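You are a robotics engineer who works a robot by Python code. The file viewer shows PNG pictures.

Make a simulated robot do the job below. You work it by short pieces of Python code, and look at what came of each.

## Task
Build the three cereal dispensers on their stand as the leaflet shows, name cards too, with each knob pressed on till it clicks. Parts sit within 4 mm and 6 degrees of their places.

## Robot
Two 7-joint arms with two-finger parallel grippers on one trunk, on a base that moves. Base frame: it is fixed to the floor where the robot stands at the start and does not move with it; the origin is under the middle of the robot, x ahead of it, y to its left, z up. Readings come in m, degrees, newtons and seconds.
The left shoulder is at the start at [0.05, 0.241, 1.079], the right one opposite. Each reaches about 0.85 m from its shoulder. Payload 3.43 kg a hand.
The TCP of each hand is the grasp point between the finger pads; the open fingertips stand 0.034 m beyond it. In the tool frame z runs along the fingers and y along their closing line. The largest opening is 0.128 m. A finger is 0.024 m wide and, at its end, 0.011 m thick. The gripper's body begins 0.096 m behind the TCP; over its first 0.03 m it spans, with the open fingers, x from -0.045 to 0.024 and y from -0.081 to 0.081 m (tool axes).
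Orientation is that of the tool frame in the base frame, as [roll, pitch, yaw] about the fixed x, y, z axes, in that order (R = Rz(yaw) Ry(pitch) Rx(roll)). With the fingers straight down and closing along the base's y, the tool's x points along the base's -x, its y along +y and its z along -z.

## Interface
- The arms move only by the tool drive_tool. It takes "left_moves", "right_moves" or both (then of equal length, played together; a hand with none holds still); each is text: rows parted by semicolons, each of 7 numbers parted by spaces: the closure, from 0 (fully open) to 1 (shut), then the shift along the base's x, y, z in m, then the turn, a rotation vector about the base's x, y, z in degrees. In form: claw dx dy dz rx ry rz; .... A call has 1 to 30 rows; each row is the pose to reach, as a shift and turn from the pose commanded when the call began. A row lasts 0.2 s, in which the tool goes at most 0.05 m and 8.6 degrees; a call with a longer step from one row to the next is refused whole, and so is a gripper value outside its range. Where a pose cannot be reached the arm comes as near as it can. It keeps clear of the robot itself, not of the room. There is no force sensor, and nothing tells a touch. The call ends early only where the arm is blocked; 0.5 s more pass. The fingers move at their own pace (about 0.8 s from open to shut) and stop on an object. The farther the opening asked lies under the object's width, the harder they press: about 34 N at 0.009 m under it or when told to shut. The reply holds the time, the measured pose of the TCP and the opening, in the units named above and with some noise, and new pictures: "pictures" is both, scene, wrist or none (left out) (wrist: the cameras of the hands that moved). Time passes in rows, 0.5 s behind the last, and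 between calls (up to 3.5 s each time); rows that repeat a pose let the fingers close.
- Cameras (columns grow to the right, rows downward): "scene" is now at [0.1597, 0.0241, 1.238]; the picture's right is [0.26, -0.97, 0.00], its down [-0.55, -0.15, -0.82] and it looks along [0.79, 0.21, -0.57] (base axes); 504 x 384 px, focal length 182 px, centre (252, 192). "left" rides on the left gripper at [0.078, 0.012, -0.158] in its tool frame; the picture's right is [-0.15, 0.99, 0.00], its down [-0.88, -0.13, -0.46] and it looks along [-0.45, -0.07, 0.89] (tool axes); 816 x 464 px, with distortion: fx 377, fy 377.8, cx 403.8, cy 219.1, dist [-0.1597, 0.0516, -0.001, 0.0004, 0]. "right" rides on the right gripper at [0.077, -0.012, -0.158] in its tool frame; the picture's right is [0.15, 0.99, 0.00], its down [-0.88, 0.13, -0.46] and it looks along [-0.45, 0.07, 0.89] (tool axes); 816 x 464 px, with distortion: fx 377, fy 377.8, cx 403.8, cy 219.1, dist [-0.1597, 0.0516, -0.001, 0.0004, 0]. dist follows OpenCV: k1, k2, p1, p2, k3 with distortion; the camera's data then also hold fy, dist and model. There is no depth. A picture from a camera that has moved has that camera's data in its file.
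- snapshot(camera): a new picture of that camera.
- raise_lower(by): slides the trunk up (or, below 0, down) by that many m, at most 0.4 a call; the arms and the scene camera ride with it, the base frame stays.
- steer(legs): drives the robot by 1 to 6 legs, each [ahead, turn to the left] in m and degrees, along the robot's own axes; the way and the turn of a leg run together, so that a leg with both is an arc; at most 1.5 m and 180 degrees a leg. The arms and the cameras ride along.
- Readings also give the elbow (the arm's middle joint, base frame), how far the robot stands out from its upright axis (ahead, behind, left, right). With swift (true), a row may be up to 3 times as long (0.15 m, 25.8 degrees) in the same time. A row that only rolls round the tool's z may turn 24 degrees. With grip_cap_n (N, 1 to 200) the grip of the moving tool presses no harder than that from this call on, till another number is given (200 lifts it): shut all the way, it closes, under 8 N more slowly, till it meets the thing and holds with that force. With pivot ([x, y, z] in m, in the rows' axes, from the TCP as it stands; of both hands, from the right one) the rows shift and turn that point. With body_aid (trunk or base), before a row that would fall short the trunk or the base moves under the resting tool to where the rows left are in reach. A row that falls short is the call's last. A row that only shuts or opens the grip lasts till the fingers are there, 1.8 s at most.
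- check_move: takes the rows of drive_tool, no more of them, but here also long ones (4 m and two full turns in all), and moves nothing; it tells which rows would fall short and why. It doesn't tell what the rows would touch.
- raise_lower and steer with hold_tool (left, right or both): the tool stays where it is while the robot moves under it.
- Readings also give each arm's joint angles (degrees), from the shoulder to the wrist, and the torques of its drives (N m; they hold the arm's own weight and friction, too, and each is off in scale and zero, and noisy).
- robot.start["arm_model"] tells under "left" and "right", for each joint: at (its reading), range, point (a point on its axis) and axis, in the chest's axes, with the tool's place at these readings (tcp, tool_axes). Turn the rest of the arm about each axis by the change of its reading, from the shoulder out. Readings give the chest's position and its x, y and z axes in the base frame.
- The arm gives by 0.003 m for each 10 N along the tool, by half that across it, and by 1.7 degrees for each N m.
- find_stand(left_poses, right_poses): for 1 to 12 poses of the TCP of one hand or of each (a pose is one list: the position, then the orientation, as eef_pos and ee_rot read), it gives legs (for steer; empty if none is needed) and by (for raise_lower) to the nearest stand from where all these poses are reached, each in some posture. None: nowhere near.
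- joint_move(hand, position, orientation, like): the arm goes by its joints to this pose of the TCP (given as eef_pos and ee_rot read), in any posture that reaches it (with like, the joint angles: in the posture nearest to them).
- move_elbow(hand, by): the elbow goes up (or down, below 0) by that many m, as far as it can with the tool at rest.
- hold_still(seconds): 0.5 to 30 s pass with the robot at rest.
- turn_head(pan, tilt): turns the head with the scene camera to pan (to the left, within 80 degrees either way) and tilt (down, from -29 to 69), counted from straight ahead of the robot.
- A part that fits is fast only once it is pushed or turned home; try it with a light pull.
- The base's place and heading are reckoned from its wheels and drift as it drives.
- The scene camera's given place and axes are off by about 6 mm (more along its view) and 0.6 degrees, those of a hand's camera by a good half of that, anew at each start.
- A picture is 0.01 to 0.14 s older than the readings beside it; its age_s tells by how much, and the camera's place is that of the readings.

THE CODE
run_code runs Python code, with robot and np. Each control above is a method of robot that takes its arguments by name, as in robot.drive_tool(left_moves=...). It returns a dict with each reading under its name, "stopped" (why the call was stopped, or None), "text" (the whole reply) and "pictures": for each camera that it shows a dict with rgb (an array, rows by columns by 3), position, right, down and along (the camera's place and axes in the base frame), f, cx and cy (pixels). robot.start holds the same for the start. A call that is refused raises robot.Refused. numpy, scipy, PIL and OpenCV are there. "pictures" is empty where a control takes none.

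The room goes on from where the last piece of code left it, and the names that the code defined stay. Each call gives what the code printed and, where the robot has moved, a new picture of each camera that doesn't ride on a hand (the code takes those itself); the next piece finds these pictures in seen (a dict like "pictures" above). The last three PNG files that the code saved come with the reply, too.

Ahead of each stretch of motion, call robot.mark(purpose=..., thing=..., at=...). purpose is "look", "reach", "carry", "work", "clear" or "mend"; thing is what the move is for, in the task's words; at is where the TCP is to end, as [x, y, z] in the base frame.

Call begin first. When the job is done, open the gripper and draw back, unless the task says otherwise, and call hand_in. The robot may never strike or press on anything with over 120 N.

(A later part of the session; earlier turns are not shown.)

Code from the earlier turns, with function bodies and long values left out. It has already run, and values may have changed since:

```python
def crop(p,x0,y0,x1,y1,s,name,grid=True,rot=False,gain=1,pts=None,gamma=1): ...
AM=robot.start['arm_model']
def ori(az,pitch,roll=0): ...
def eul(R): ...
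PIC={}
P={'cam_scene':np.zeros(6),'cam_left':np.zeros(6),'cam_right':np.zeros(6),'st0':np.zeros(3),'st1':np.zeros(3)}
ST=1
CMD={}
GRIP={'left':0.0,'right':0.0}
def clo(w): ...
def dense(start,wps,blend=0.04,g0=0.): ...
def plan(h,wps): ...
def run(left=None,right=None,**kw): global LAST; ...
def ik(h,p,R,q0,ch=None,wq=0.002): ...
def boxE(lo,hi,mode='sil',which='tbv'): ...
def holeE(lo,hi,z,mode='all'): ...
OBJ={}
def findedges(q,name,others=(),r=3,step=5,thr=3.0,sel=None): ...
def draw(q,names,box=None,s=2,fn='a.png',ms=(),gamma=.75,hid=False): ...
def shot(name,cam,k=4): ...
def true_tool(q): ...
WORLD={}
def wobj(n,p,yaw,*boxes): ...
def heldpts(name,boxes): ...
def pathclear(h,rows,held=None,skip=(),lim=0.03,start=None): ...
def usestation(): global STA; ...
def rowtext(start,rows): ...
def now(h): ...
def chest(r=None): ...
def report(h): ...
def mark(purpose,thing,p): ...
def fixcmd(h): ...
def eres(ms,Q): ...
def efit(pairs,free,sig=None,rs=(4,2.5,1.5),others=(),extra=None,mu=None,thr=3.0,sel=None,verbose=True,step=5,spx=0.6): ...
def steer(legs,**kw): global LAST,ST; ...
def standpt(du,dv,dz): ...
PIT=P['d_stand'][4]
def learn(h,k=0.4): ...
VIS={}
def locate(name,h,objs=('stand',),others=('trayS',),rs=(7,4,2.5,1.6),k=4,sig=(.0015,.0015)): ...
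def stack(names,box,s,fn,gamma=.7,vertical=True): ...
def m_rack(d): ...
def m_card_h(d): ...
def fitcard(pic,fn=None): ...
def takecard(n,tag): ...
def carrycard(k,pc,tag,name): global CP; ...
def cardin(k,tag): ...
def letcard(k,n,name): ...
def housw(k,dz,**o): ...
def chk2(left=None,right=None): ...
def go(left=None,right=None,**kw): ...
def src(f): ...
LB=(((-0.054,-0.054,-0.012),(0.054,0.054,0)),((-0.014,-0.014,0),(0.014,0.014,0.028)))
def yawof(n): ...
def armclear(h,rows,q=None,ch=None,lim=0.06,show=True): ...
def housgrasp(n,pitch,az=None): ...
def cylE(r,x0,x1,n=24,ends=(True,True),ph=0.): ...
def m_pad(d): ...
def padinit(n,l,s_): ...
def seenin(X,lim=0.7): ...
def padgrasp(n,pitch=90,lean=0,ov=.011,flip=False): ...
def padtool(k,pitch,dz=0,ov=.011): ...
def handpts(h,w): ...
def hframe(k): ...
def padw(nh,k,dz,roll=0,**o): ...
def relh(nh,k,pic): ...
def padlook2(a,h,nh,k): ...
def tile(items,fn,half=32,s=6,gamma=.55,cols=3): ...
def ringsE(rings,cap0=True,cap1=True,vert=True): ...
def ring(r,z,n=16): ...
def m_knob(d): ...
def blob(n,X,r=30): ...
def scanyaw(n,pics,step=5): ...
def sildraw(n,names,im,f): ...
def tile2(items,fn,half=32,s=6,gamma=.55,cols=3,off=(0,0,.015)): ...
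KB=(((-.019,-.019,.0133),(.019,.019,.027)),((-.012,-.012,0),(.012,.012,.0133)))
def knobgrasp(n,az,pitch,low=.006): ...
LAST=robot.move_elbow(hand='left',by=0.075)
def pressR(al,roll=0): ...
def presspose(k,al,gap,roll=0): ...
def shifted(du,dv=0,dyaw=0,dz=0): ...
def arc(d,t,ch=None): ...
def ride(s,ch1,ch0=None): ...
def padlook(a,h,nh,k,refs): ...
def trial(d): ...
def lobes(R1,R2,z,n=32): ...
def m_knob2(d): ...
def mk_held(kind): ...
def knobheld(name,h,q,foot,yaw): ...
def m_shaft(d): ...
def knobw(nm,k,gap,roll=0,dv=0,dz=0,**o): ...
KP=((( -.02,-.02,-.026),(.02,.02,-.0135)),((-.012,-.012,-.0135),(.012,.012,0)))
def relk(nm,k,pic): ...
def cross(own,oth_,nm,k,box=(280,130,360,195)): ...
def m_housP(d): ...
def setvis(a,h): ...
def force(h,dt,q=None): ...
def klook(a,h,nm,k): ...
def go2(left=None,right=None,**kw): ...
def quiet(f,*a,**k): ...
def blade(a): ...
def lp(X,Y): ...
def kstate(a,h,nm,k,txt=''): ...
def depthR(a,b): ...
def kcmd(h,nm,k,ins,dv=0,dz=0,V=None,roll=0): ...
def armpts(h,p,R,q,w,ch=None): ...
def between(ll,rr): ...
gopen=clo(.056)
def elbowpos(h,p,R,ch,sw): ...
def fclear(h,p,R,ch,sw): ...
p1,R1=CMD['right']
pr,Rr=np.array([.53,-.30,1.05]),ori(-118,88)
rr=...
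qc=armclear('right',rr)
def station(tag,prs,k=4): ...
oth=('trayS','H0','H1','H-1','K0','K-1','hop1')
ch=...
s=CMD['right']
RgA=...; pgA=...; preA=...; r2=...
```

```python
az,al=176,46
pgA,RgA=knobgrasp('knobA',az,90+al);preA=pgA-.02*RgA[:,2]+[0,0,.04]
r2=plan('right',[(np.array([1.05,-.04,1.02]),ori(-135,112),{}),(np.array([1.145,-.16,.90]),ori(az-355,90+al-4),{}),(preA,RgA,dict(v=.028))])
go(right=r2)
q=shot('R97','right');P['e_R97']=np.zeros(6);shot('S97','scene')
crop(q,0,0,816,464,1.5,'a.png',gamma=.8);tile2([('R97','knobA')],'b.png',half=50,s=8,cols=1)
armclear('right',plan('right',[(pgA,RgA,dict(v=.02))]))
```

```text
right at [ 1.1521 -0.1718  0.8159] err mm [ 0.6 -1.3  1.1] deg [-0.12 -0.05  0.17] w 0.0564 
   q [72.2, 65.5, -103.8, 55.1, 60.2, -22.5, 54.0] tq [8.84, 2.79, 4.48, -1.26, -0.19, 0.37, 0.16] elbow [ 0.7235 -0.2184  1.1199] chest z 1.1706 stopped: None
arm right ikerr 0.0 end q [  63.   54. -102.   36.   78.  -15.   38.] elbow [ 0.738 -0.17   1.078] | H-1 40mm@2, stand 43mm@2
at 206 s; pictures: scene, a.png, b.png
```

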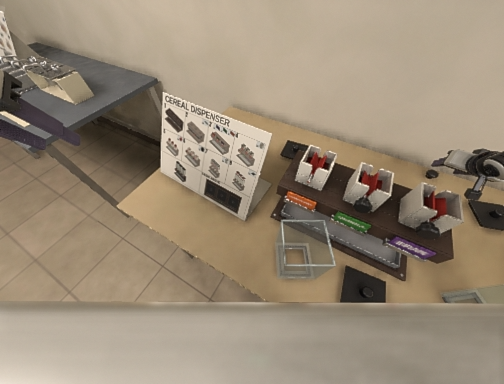

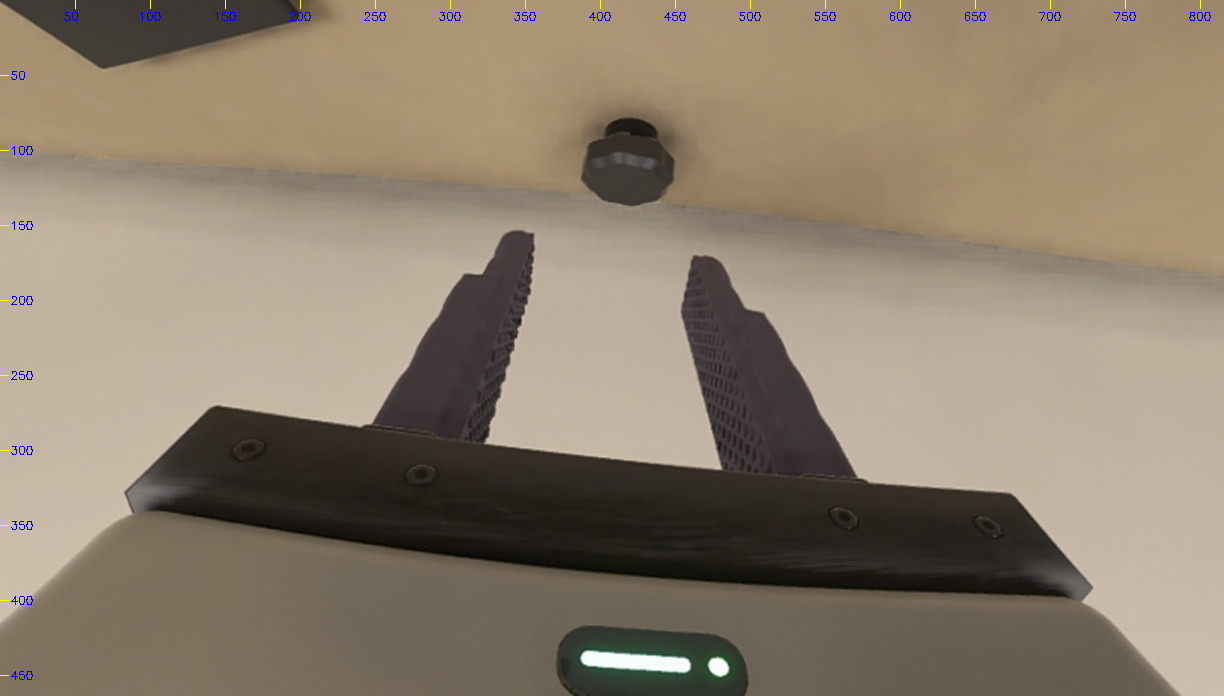

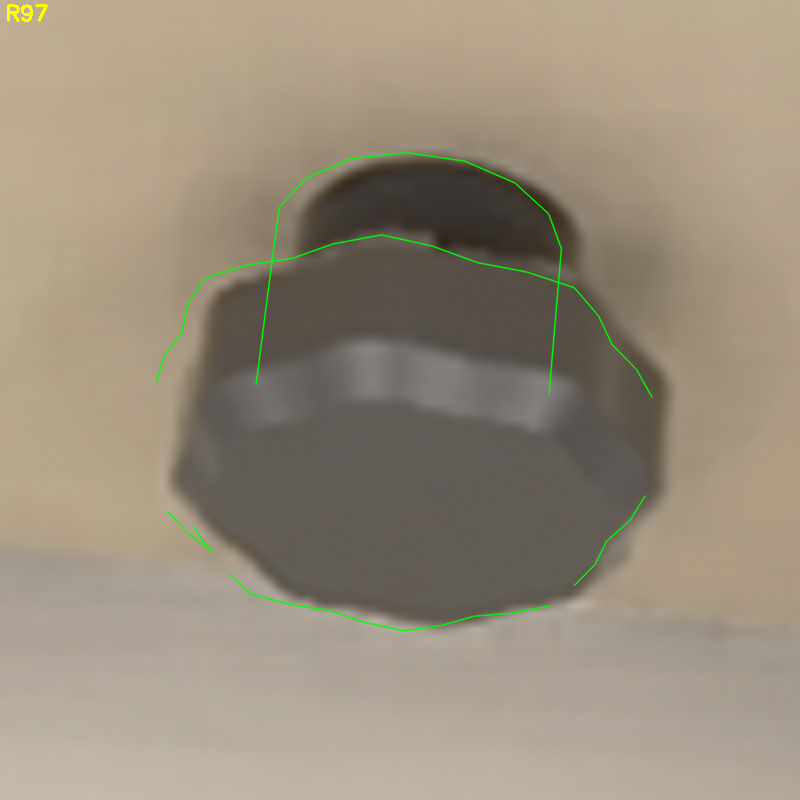

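```python
P['x_knobA'][1]+=.0012
x0=P['x_knobA'].copy();best=[]
for y in(-8,0,8,16):
    P['x_knobA']=np.r_[x0[:3],0,0,np.radians(y)]
    ms=efit([('R97','knobA')],['x_knobA'],{'x_knobA':np.r_[.004,.004,.002,1e-5,1e-5,.2]},rs=(4,3,2,1.5),step=2,thr=5,verbose=False);best.append((np.mean(np.abs(eres(ms,P)[0])),P['x_knobA'].copy()))
print([(round(b[0],2),np.round(b[1][:3],4),round(np.degrees(b[1][5]))) for b in best]);P['x_knobA']=min(best,key=lambda b:b[0])[1]
learn('right',.5)
pgA,RgA=knobgrasp('knobA',az,90+al,low=.0065)
rr=plan('right',[(pgA-.012*RgA[:,2]+[0,0,.014],RgA,dict(n=2)),(pgA,RgA,dict(n=2.5,g=clo(.054)))])
go(right=rr)
q=shot('R98','right')
ms=efit([('R98','knobA')],['x_knobA'],{'x_knobA':np.r_[.003,.003,.002,1e-5,1e-5,.1]},rs=(6,4,3,2,1.5),step=2,thr=5)
tp,tR=true_tool(q);print('knob foot in tool',np.round(1000*tR.T@(P['x_knobA'][:3]-tp),1),'want',np.round(1000*RgA.T@(np.r_[best[0][1][:3]]-pgA),1),'world',np.round(1000*(knobgrasp('knobA',az,90+al,low=.0065)[0]-tp),1))
tile2([('R98','knobA')],'a.png',half=70,s=6,cols=1)
```

```text
[(np.float64(0.58), array([ 1.1877, -0.1711,  0.7217]), -10), (np.float64(0.29), array([ 1.1888, -0.1711,  0.7207]), 14), (np.float64(0.29), array([ 1.1887, -0.1711,  0.7208]), 13), (np.float64(0.29), array([ 1.1887, -0.1711,  0.7208]), 14)]
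right at [ 1.1669 -0.167   0.7573] err mm [-0.9  2.7 -2.2] deg [0.15 0.08 0.07] w 0.0537 
   q [63.0, 53.3, -101.6, 34.3, 80.3, -14.7, 36.0] tq [9.68, 3.63, 2.95, -2.49, -0.16, 0.52, 0.18] elbow [ 0.7383 -0.1669  1.0765] chest z 1.1706 stopped: None
R98/knobA n114 0.14
x_knobA [ 1.1884 -0.1707  0.7192] rpy [ 0.    0.   12.31] sd [ 0.4  0.1  0.2  0.   0.  14.6]
knob foot in tool [12.3 -2.3 42.1] want [13.4  0.  40.7] world [ 0.6 -2.2  0.6]
at 209 s; pictures: scene, a.png
```

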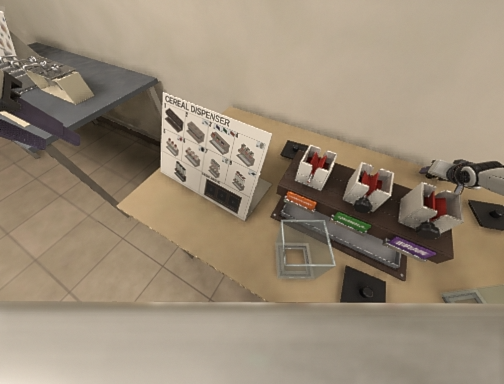

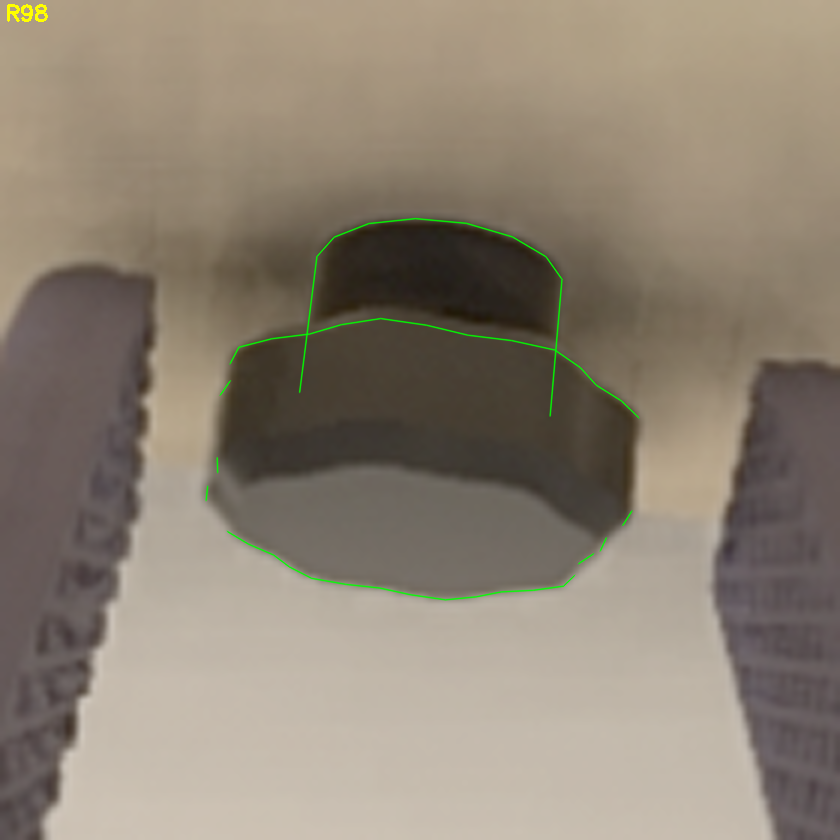

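```python
p1,R1=CMD['right'];p1=p1+[.004,-.002,0]
go(right=[(p1,R1,GRIP['right']),(p1,R1,clo(.02))])
q=shot('R99','right')
ms=efit([('R99','knobA')],['x_knobA'],{'x_knobA':np.r_[.003,.003,.001,1e-5,1e-5,.1]},rs=(5,3,2,1.5),step=2,thr=5)
knobheld('knA','right',q,P['x_knobA'][:3],yawof('knobA'))
tile2([('R99','knA')],'a.png',half=70,s=6,cols=1,off=(0,0,-.015))
# next station: back off so the right arm reaches the left housing, and both arms the hoppers
for d,t in((-.15,-20),(-.14,-16),(-.16,-25)):
    ch=arc(d,t);we=knobw('knA',1,.012);print(d,t,np.round(ch[0],3),'hd %.1f'%eul(ch[1])[2],'press d',[round(elbowpos('right',*we[:2],ch,0)[3],3)],
      'hop3',round(elbowpos('right',np.array([.7935,-.4575,.884]),ori(23.5,60),ch,0)[3],3),'place L',[round(elbowpos('left',standpt(-.007,k*PIT,.228),ori(0,60),ch,0)[3],3) for k in(1,0)],'place R',[round(elbowpos('right',standpt(-.007,k*PIT,.228),ori(0,60),ch,0)[3],3) for k in(0,-1)])
```

```text
right at [ 1.1696 -0.1704  0.7591] err mm [-2.2  1.3 -0.4] deg [0.03 0.12 0.09] w 0.0382 
   q [62.2, 52.5, -99.8, 32.0, 84.6, -14.8, 30.4] tq [9.81, 4.07, 3.05, -2.04, -0.09, 0.56, 0.24] elbow [ 0.7382 -0.166   1.0734] chest z 1.1706 stopped: None
R99/knobA n92 0.13
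x_knobA [ 1.1893 -0.1721  0.7211] rpy [ 0.    0.   12.46] sd [ 0.4  0.1  0.2  0.   0.  21.6]
knA [ 0.0136 -0.0004  0.0406] [ 0.023  45.8742  0.    ]
-0.15 -20 [0.167 0.092 1.171] hd 9.2 press d [np.float64(0.471)] hop3 0.571 place L [np.float64(0.542), np.float64(0.584)] place R [np.float64(0.514), np.float64(0.468)]
-0.14 -16 [0.178 0.091 1.171] hd 13.2 press d [np.float64(0.451)] hop3 0.555 place L [np.float64(0.547), np.float64(0.589)] place R [np.float64(0.489), np.float64(0.443)]
-0.16 -25 [0.156 0.096 1.171] hd 4.2 press d [np.float64(0.494)] hop3 0.593 place L [np.float64(0.532), np.float64(0.575)] place R [np.float64(0.542), np.float64(0.499)]
at 210 s; pictures: scene, a.png
```

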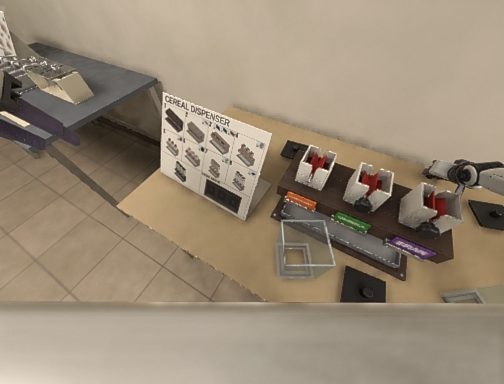

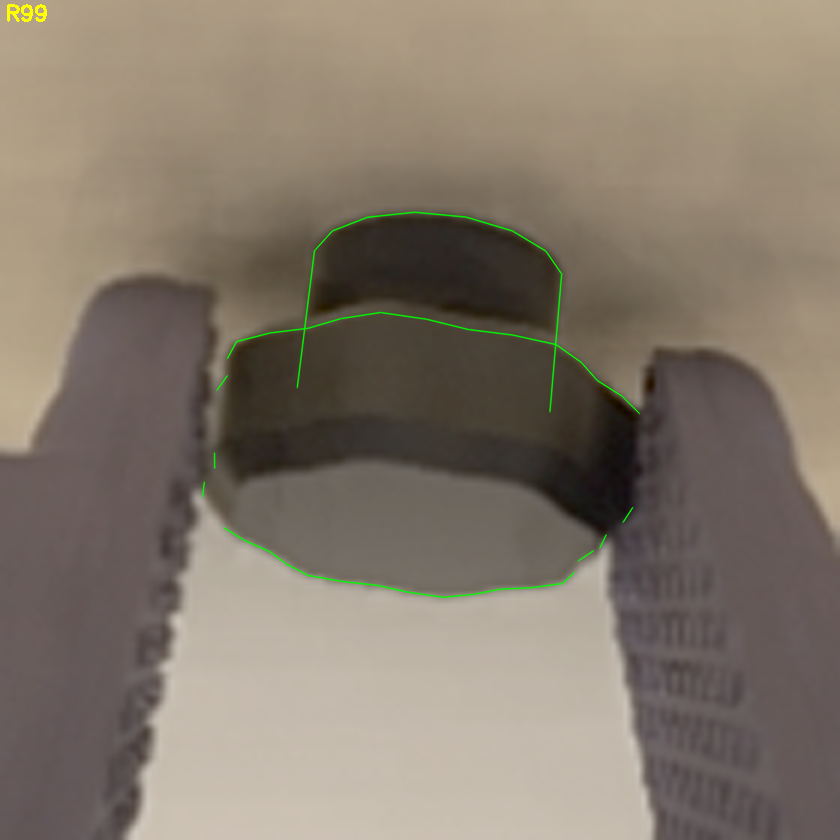

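```python
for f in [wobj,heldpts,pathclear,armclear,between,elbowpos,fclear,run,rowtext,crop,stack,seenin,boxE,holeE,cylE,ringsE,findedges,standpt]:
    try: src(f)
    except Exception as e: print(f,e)
print(WORLD.keys() if hasattr(WORLD,'keys') else WORLD); print(oth); print(KP); print(LB)
report('right');report('left');print(chest(),GRIP,VIS)
print({k:(v['kind'],v['held']) for k,v in OBJ.items()})
```

```text
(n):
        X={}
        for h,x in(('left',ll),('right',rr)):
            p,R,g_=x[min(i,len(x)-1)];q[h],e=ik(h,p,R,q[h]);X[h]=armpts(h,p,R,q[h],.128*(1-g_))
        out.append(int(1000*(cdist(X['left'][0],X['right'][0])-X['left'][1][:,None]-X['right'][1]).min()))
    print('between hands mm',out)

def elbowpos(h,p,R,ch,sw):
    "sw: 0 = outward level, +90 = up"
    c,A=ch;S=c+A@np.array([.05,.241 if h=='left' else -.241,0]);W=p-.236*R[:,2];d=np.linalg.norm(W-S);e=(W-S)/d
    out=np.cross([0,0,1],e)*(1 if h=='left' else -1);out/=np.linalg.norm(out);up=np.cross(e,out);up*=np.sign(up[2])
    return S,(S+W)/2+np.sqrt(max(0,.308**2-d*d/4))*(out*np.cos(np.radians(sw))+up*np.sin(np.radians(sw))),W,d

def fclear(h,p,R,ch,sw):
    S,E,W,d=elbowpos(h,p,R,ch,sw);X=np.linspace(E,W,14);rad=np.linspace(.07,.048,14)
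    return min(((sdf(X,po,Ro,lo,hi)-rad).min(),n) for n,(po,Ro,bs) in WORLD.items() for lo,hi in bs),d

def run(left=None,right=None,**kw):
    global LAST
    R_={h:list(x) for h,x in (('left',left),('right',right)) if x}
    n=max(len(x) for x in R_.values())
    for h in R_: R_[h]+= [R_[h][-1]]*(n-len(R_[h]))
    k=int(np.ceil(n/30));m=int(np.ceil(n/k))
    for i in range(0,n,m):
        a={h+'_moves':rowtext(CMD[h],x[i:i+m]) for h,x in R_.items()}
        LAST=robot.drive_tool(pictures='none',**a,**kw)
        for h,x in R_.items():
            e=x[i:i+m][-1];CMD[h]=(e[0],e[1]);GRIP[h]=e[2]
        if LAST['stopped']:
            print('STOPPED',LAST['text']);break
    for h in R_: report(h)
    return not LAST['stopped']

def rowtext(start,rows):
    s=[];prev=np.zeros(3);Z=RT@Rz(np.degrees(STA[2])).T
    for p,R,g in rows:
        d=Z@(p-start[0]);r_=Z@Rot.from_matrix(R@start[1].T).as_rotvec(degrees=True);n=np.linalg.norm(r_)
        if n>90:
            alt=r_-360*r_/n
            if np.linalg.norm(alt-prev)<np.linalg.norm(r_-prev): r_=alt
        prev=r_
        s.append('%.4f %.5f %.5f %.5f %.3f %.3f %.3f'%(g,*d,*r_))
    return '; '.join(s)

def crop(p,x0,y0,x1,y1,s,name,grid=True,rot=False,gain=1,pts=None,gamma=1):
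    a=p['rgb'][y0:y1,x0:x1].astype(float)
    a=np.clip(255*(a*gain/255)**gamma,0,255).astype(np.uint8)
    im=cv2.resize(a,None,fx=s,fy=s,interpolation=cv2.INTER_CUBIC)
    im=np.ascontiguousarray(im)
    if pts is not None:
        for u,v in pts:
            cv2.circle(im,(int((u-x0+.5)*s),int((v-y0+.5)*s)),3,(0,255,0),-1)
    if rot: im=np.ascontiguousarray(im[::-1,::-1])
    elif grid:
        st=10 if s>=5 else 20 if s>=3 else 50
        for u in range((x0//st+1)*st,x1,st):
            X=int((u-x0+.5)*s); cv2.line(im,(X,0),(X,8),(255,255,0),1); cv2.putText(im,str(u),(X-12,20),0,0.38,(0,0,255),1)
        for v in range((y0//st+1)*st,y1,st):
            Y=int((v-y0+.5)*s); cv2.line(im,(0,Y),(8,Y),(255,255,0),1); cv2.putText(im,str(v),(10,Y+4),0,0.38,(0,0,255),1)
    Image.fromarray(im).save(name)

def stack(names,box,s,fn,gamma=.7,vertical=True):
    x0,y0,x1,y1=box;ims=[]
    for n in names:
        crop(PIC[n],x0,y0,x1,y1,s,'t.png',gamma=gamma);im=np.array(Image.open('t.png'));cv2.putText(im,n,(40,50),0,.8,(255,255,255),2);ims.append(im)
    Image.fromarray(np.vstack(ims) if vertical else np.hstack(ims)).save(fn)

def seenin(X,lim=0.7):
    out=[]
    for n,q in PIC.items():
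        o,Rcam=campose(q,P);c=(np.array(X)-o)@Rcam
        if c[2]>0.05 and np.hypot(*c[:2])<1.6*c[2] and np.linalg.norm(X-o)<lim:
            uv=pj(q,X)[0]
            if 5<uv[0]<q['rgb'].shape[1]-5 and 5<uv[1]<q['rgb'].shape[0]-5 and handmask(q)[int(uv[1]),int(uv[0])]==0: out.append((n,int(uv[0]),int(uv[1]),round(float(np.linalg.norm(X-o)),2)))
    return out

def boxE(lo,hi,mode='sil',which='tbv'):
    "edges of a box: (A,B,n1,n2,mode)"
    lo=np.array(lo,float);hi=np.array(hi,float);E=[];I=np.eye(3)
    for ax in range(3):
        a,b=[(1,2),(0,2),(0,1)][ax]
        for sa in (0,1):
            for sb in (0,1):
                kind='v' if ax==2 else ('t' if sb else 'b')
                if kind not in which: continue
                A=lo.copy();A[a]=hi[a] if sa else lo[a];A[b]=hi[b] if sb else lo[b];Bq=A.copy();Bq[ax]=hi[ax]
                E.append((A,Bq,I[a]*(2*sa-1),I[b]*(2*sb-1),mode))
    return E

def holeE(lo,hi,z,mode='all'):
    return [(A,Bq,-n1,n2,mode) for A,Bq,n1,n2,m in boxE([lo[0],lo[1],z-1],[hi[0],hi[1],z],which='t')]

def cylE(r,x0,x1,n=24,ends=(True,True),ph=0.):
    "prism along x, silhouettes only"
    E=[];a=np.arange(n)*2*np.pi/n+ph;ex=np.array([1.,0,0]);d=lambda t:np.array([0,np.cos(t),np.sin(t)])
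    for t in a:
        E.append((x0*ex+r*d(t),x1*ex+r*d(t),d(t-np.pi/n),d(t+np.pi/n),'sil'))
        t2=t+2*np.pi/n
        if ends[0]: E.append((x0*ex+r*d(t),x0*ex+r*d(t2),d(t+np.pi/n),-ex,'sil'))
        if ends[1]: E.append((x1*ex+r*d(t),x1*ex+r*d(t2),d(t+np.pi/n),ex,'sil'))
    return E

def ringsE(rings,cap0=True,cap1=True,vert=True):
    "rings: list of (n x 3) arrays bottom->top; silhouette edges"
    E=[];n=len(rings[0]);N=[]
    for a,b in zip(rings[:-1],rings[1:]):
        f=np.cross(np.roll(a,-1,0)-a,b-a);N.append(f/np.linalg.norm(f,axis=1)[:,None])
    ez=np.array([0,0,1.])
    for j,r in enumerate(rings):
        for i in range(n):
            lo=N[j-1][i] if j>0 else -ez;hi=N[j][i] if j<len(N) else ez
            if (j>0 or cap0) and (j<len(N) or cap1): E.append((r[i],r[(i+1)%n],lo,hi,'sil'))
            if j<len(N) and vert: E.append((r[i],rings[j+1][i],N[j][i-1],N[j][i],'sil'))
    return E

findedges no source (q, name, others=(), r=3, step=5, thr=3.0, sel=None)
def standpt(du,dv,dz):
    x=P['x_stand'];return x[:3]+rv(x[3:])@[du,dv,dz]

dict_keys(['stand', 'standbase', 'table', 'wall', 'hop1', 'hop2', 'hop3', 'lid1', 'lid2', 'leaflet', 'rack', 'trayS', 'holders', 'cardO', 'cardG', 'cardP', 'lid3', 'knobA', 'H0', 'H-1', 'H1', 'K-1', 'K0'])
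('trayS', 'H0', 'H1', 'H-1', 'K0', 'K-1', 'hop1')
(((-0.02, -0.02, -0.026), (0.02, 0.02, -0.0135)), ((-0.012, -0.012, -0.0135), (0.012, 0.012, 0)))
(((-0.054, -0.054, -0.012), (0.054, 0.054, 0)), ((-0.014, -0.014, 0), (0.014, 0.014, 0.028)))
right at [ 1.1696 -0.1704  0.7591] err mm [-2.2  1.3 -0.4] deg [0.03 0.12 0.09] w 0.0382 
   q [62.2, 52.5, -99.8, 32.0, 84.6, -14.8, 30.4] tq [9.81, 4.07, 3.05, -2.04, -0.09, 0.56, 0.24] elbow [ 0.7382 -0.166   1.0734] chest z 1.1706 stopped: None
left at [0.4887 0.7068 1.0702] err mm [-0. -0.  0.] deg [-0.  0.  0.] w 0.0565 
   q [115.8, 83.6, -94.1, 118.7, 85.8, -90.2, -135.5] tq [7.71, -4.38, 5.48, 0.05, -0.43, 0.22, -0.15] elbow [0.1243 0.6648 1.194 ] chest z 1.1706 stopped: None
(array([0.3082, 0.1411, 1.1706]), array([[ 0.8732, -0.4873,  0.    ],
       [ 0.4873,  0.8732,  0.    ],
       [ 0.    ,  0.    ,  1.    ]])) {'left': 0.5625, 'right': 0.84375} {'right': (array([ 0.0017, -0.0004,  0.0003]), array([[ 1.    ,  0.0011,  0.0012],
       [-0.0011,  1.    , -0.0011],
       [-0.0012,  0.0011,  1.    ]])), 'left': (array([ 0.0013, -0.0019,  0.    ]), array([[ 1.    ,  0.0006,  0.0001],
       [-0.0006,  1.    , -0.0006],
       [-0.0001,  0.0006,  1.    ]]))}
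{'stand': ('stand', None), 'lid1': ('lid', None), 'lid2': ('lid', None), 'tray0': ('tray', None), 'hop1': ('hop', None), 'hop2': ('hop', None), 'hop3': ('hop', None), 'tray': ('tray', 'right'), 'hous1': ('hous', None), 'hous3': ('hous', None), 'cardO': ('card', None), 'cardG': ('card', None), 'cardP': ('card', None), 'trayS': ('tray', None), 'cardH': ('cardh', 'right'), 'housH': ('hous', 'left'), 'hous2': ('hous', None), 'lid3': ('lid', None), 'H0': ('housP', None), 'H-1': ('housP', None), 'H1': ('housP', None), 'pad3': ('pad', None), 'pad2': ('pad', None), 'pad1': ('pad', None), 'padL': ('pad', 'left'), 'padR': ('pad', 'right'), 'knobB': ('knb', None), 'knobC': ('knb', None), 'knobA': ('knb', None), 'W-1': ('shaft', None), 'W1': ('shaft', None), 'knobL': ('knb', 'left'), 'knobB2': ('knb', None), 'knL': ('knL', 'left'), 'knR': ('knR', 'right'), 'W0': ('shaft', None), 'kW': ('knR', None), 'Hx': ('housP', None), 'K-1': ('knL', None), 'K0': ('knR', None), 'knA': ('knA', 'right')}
at 210 s; pictures: none, as the robot has not moved
```

```python
shot('Sx0','scene');shot('Rx0','right')
draw('Sx0',[],s=2.5,fn='a.png');draw('Rx0',['knA'],s=1.5,fn='b.png')
```

```text
at 210 s; pictures: a.png, b.png
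```

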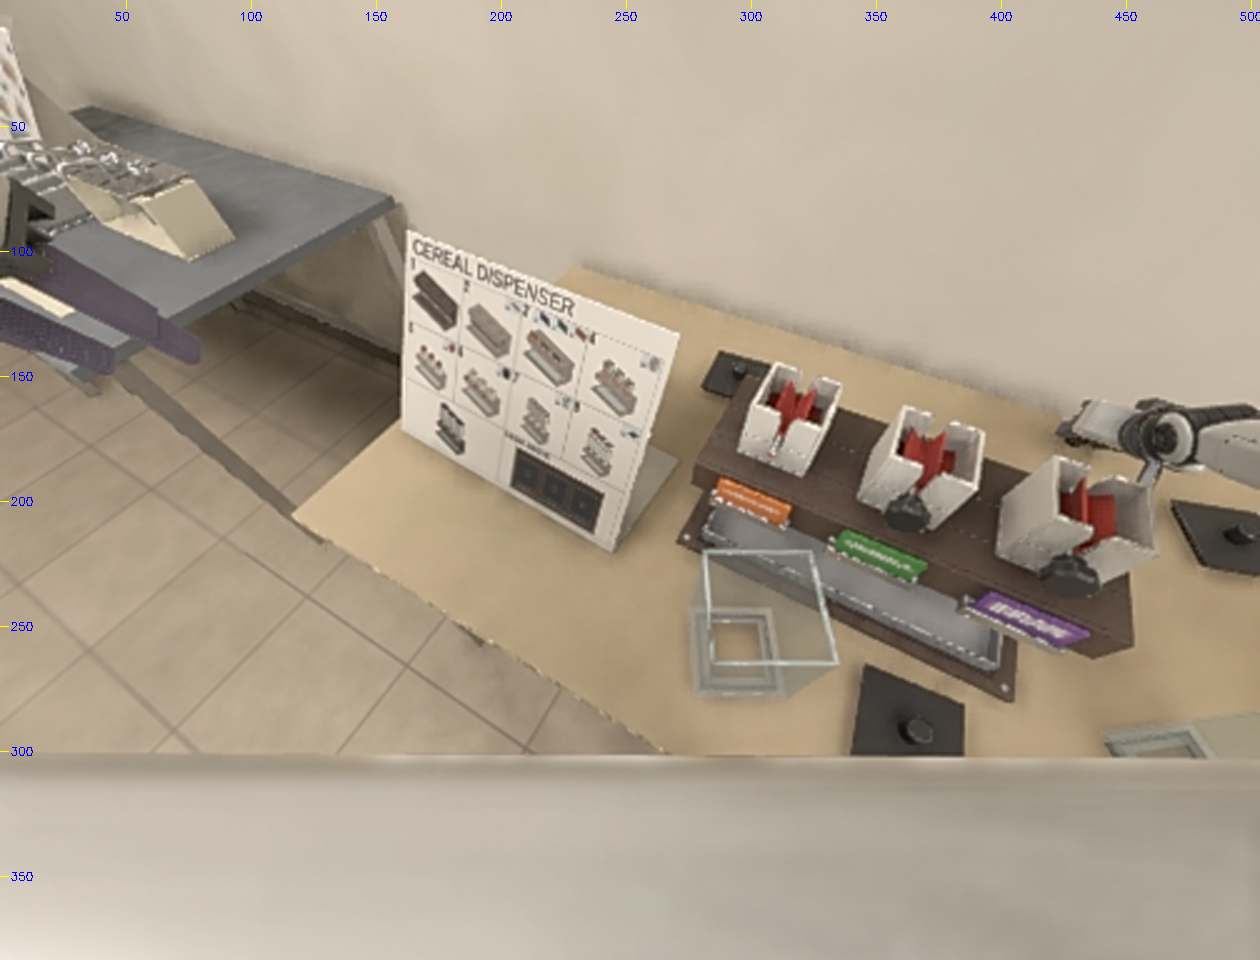

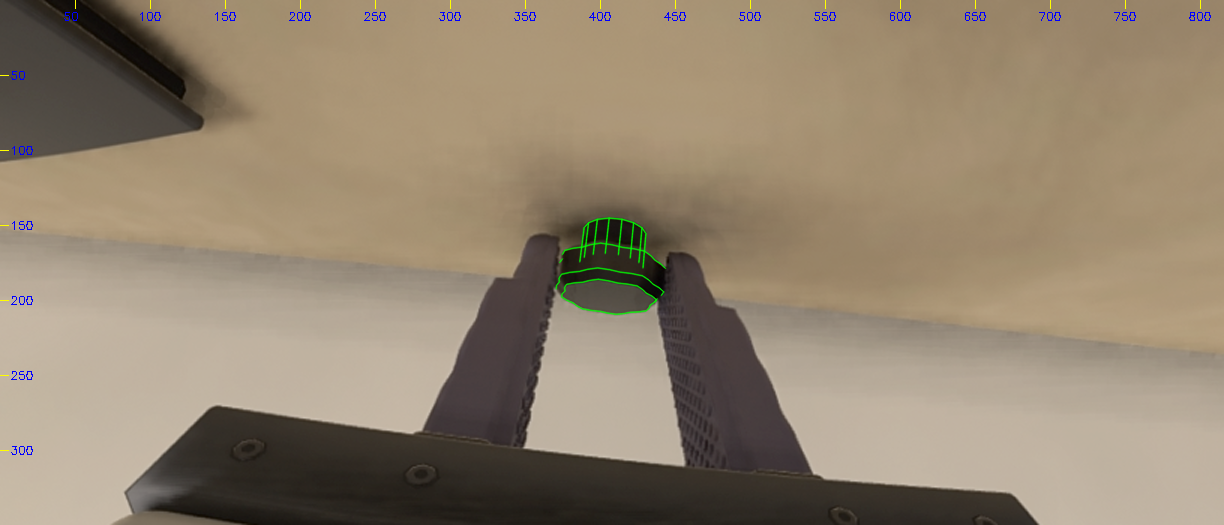

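```python
WORLD.pop('knobA',None)
hk=(heldpts('knA',KP),0.038)
p0,R0=CMD['right']
wA=[(p0+[-0.002,0.001,0.03],R0,dict(v=0.02)),((1.14,-0.155,0.90),ori(-178,132)),((1.05,-0.04,1.02),ori(-135,112)),((0.95,0.09,1.07),ori(-75,88)),((0.87,0.19,1.07),ori(-10,64))]
rA=plan('right',wA);print(len(rA))
pathclear('right',rA,hk,lim=0.06);qA=armclear('right',rA);print(chk2(right=rA))
q=np.array(LAST['right_joint angles'])
for i,(p,R,g) in enumerate(rA):
    q,e=ik('right',p,R,q)
    if i%3==0 or i==len(rA)-1: print(i,np.round(p,3),np.round(q),round(e,1))
for leg in ([-0.14,-16],[-0.15,-20]):
    ch=arc(*leg);s=ride(rA[-1],ch);print(leg,ch[0],eul(ch[1]),s[0],eul(s[1]))
    w=knobw('knA',1,.010);rB=dense(s,[(w[0]+[-0.03,0,0.05],w[1]),(w[0],w[1])],g0=GRIP['right']);print(w[0],len(rB))
    pathclear('right',rB,hk,start=s,lim=0.04);qB=armclear('right',rB,qA,ch)
    print('left rides to',ride(CMD['left'],ch)[0])
print(AM['right']['range'])
```

```text
28
clear: held-table 9mm@0, fing-table 15mm@0, cam-stand 49mm@2
arm right ikerr 0.0 end q [110.  40. -95. 104.  81. -99. -80.] elbow [ 0.765 -0.091  1.255] | H-1 49mm@0, stand 58mm@0
True
0 [ 1.17  -0.171  0.779] [  66.   56. -101.   38.   77.  -17.   38.] 0.0
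3 [ 1.143 -0.154  0.882] [ 80.  72. -99.  63.  73. -34.  33.] 0.0
6 [ 1.102 -0.106  0.951] [ 90.  75. -94.  72.  86. -53.   6.] 0.0
9 [ 1.058 -0.051  1.007] [ 97.  71. -90.  70.  94. -74. -13.] 0.0
12 [ 1.021 -0.002  1.035] [102.  64. -90.  70.  96. -87. -27.] 0.0
15 [0.985 0.044 1.052] [104.  56. -91.  71.  96. -96. -39.] 0.0
18 [0.951 0.089 1.068] [ 107.   48.  -92.   74.   95. -103.  -51.] 0.0
21 [0.923 0.124 1.07 ] [ 108.   45.  -93.   84.   91. -103.  -60.] 0.0
24 [0.897 0.157 1.07 ] [ 109.   43.  -94.   95.   86. -102.  -70.] 0.0
27 [0.87 0.19 1.07] [110.  40. -95. 104.  81. -99. -80.] 0.0
[-0.14, -16] [0.1781 0.0907 1.1706] [ 0.      0.     13.1652] [ 0.7315 -0.0171  1.07  ] [180. -26. -26.]
[0.709  0.2305 0.94  ] 8
clear: held-cardO 18mm@7, held-stand 19mm@7, fing-cardO 25mm@7, fing-stand 29mm@7, held-H1 29mm@7, fing-H1 35mm@7
arm right ikerr 0.0 end q [  97.    2. -108.   92.   53.  -85.  -69.] elbow [ 0.581 -0.053  1.2  ] | 
left rides to [0.5075 0.5847 1.0702]
[-0.15, -20] [0.1672 0.0921 1.1706] [0.     0.     9.1652] [ 0.7118 -0.0541  1.07  ] [180. -26. -30.]
[0.709  0.2305 0.94  ] 9
clear: held-cardO 18mm@8, held-stand 19mm@8, fing-cardO 25mm@8, fing-stand 29mm@8, held-H1 29mm@8, fing-H1 35mm@8
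arm right ikerr 0.0 end q [  96.   -3. -108.   86.   53.  -81.  -73.] elbow [ 0.554 -0.057  1.197] | 
left rides to [0.5303 0.5619 1.0702]
[[-66.0, 170.0], [-23.0, 147.0], [-147.0, 147.0], [2.0, 144.0], [-164.0, 164.0], [-115.0, 115.0], [-172.0, 172.0]]
at 210 s; pictures: scene
```

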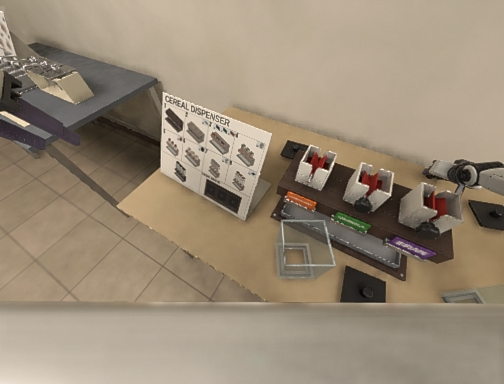

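```python
def back(s,ch):  # pose that, in the present stand, is the same relative to the body as s is in stand ch
    return ride(s,chest(),ch)
for endp,endR in (((0.78,0.21,1.05),ori(-6,56)),((0.80,0.21,1.05),ori(-8,58))):
  wA=[(p0+[-0.002,0.001,0.03],R0,dict(v=0.02)),((1.14,-0.155,0.90),ori(-178,132)),((1.05,-0.04,1.02),ori(-135,112)),((0.93,0.10,1.06),ori(-72,86)),(endp,endR)]
  rA=plan('right',wA);print(len(rA))
  pathclear('right',rA,hk,lim=0.06);qA=armclear('right',rA);print(chk2(right=rA))
  for leg in ([-0.14,-16],[-0.14,-13]):
    ch=arc(*leg);w=knobw('knA',1,-.018)
    seq=[back(rA[-1],arc(leg[0]*f,leg[1]*f)) for f in (.33,.66,1)]+[back((w[0]+[-.03,0,.02],w[1]),ch),back(w[:2],ch)]
    rr=rA[::2]+[rA[-1]]+[(s[0],s[1],GRIP['right']) for s in seq]
    r=robot.check_move(right_moves=rowtext(CMD['right'],rr));print(leg,r['text'][:300])
```

```text
29
clear: held-table 9mm@0, fing-table 15mm@0, held-H1 49mm@28, cam-stand 49mm@2, held-H0 50mm@23
arm right ikerr 0.0 end q [ 111.   33.  -96.  122.   78. -103.  -60.] elbow [ 0.765 -0.053  1.264] | H-1 49mm@0, stand 58mm@0
True
[-0.14, -16] every row is in reach
[-0.14, -13] every row is in reach
28
clear: held-table 10mm@0, fing-table 15mm@0, held-H1 48mm@27, cam-stand 49mm@2
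arm right ikerr 0.0 end q [ 110.   34.  -96.  117.   79. -102.  -63.] elbow [ 0.766 -0.059  1.26 ] | H-1 49mm@0, stand 59mm@0
True
[-0.14, -16] every row is in reach
[-0.14, -13] every row is in reach
at 210 s; pictures: scene
```

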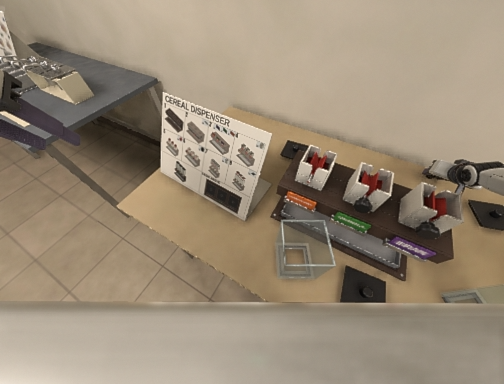

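```python
wA=[(p0+[-0.002,0.001,0.03],R0,dict(v=0.02)),((1.14,-0.155,0.90),ori(-178,132)),((1.05,-0.04,1.02),ori(-135,112)),((0.93,0.10,1.06),ori(-72,86)),((0.775,0.21,1.05),ori(-5,55))]
rA=plan('right',wA)
mark('carry','knob',knobw('knA',1,.002)[0])
go(right=rA)
shot('Rx1','right');draw('Rx1',['knA','stand','H1','W1'],s=1.5,fn='b.png')
print(LAST['stands out'])
```

```text
right at [0.7761 0.2094 1.0503] err mm [ 1.1 -0.6  0.3] deg [ 0.04 -0.03  0.21] w 0.0382 
   q [114.1, 32.3, -99.4, 123.4, 79.3, -101.0, -58.8] tq [9.25, -0.04, 4.88, -2.03, -0.48, -0.15, 0.14] elbow [ 0.7599 -0.0555  1.2782] chest z 1.1689 stopped: None
[0.483, 0.28, 0.609, 0.451]
at 216 s; pictures: scene, b.png
```

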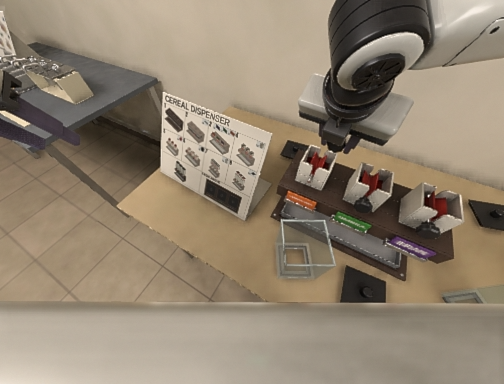

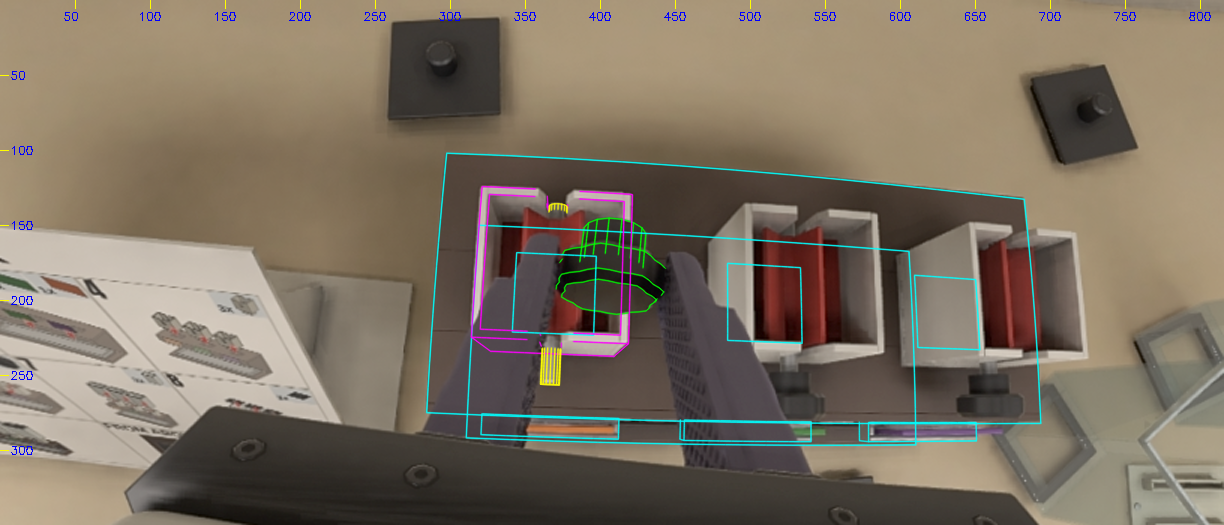

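```python
oth=('trayS','H0','H1','H-1','K0','K-1','hop1','knA')
locate('Rx1','right',('stand','H0','H-1','H1'),oth)
mark('carry','knob',CMD['right'][0])
steer([[-0.14,-16]],hold_tool='right')
report('right');report('left')
station('x2',[('Sx2','stand'),('Sx2','lid1'),('Rx2','stand'),('Rx2','H0'),('Rx2','H-1'),('Rx2','H1')])
report('right')
draw('Rx2',['knA','stand','H1','W1'],s=1.5,fn='b.png');draw('Sx2',['stand','lid1','hop1','hop2','hop3'],s=2.5,fn='a.png')
```

```text
Rx1/stand n179 0.23 | Rx1/H0 n122 0.71 | Rx1/H-1 n149 0.23 | Rx1/H1 n95 0.22
vis offset mm [-0.3 -0.4 -0.2] [-0.01 -0.05 -0.16]
base [0.1786 0.0894 1.1709] [ 0.0055 -0.0012 13.1004] None [0.646, 0.28, 0.608, 0.311] 219.8
right at [0.7771 0.2077 1.051 ] err mm [ 1.1 -0.6  0.3] deg [ 0.04 -0.03  0.21] w 0.0382 
   q [106.0, 4.9, -99.1, 74.5, 72.1, -85.4, -91.6] tq [13.05, 1.3, 5.22, -1.28, -0.67, 0.07, 0.17] elbow [ 0.5734 -0.0751  1.2519] chest z 1.1709 stopped: None
left at [0.5089 0.585  1.0703] err mm [0.1 0.  0. ] deg [-0.  0.  0.] w 0.0565 
   q [113.4, 83.5, -91.6, 118.5, 85.7, -90.6, -135.8] tq [7.45, -4.06, 5.45, 0.39, -0.41, 0.18, -0.13] elbow [0.1512 0.6441 1.1905] chest z 1.1709 stopped: None
Sx2/stand n108 0.26 | Sx2/lid1 n24 0.22 | Rx2/stand n212 0.22 | Rx2/H0 n124 0.79 | Rx2/H-1 n149 0.21 | Rx2/H1 n97 0.22
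st6 [-0.0016  0.0025 -0.0034] sd [1.  1.  1.7]
[('e_Rx2', array([ 0.3,  0.2,  1.1, -2.4,  0.2, -1.3])), ('e_Sx2', array([-0.4, -0.1,  0. ,  0.1, -0.5,  1.2]))]
[0.1749 0.0921 1.1709] [ 0.0055 -0.0012 12.9619]
right at [0.7737 0.209  1.051 ] err mm [ 1.1 -0.6  0.3] deg [ 0.04 -0.03  0.21] w 0.0382 
   q [106.0, 4.9, -99.1, 74.5, 72.1, -85.4, -91.6] tq [13.05, 1.3, 5.22, -1.28, -0.67, 0.07, 0.17] elbow [ 0.5734 -0.0751  1.2519] chest z 1.1709 stopped: None
at 220 s; pictures: scene, b.png, a.png
```

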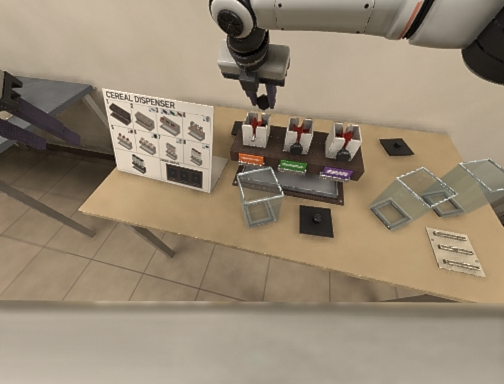

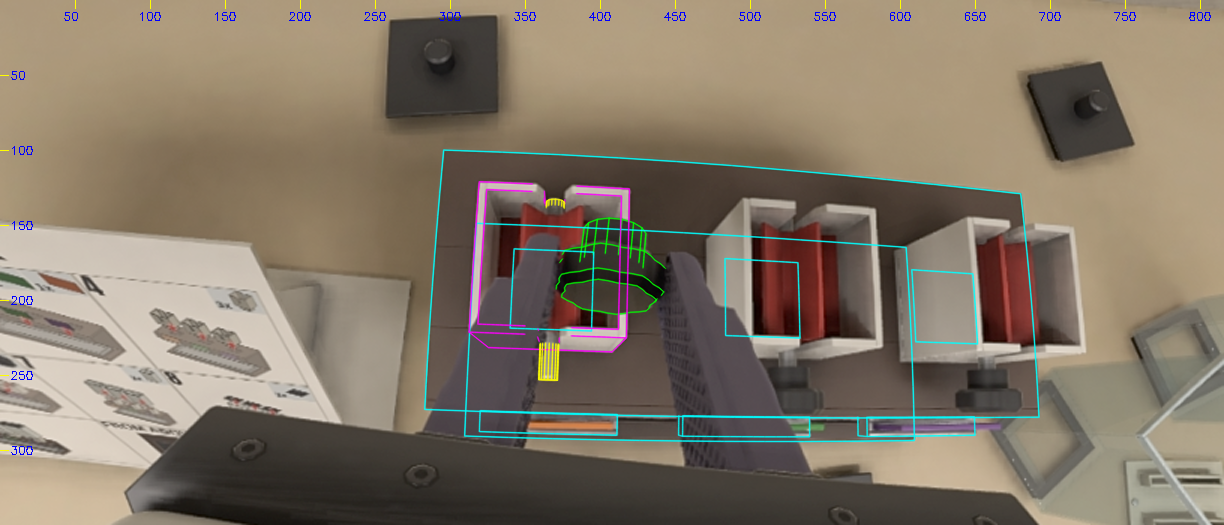

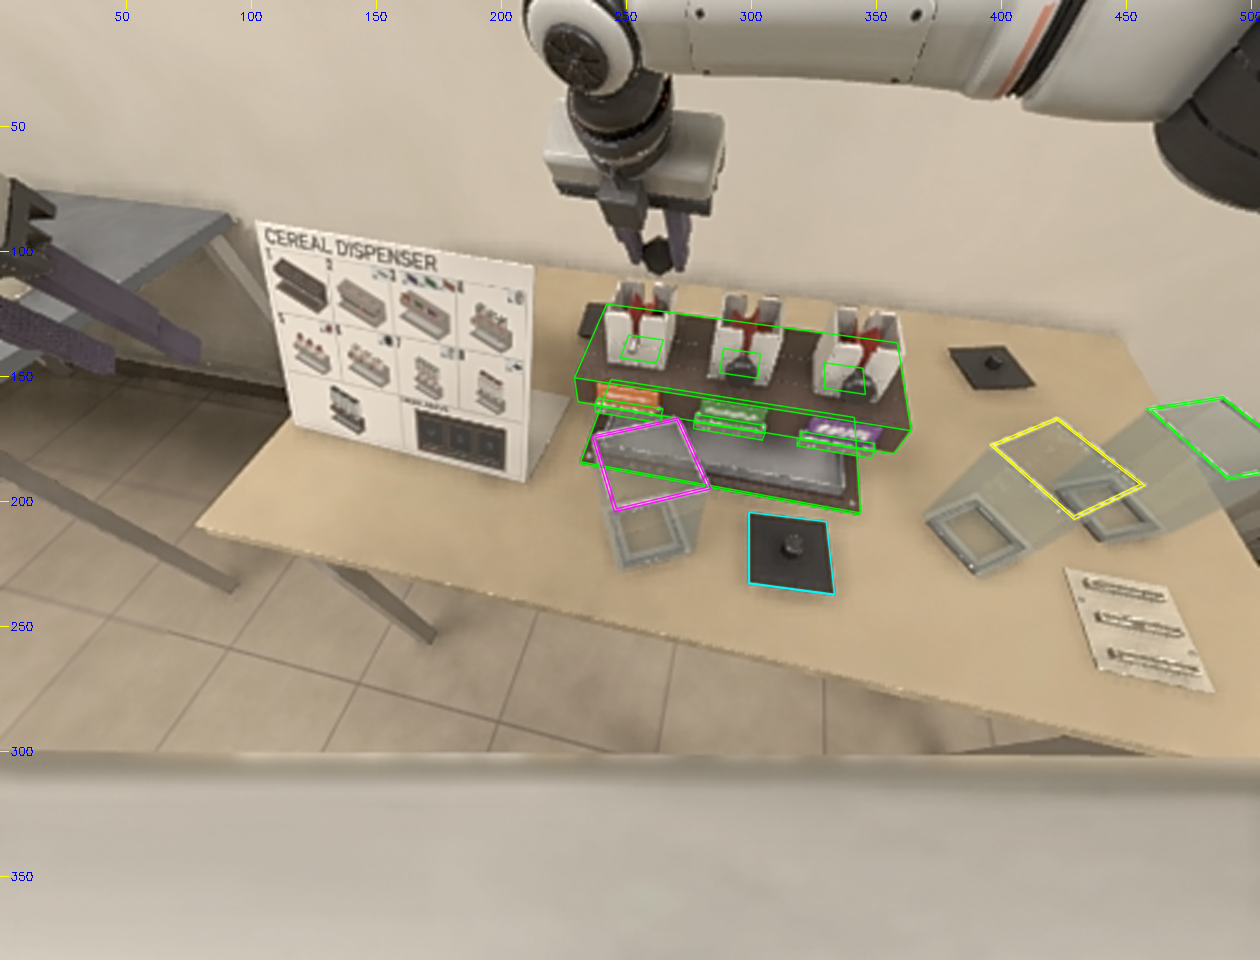

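```python
old={k:P['x_'+k].copy() for k in('H0','H-1','H1','W1')}
sg=np.r_[.002,.002,.0003,.002,.002,.02]
ms=efit([(a,o) for a in('Rx1','Rx2') for o in('stand','H0','H-1','H1')],['e_Rx1','e_Rx2','x_H0','x_H-1'],{'x_H0':sg,'x_H-1':sg,'e_Rx1':np.r_[[.0012]*3,[.002]*3],'e_Rx2':np.r_[[.0012]*3,[.002]*3]},rs=(3,2,1.5),others=oth)
for k in old: print(k,np.round(1000*(P['x_'+k]-old[k]),1))
setvis('Rx2','right');print(VIS['right'][0])
shot('Lx2','left');draw('Lx2',['stand','H1','W1','hop1'],s=1.5,fn='a.png')
draw('Rx2',['H1','W1'],(300,110,440,270),6,'b.png')
crop(PIC['Rx2'],300,110,440,270,6,'c.png',gamma=.7)
```

```text
Rx1/stand n179 0.22 | Rx1/H0 n123 0.14 | Rx1/H-1 n148 0.16 | Rx1/H1 n96 0.20 | Rx2/stand n210 0.21 | Rx2/H0 n126 0.15 | Rx2/H-1 n147 0.17 | Rx2/H1 n97 0.17
x_H0 [0.8137 0.0958 0.9573] rpy [-0.03 -0.11  0.08] sd [0.1 0.1 0.2 1.6 1.6 2. ]
x_H-1 [ 0.8138 -0.0378  0.9573] rpy [0.04 0.02 0.05] sd [0.1 0.2 0.2 1.3 1.3 1.8]
H0 [-1.2  0.  -0.1  0.1  0.6 -0.7]
H-1 [-0.1  0.3 -0.2 -0.3  2.1 -3.1]
H1 [0. 0. 0. 0. 0. 0.]
W1 [0. 0. 0. 0. 0. 0.]
[-0.0008 -0.0005 -0.0014]
at 220 s; pictures: a.png, b.png, c.png
```

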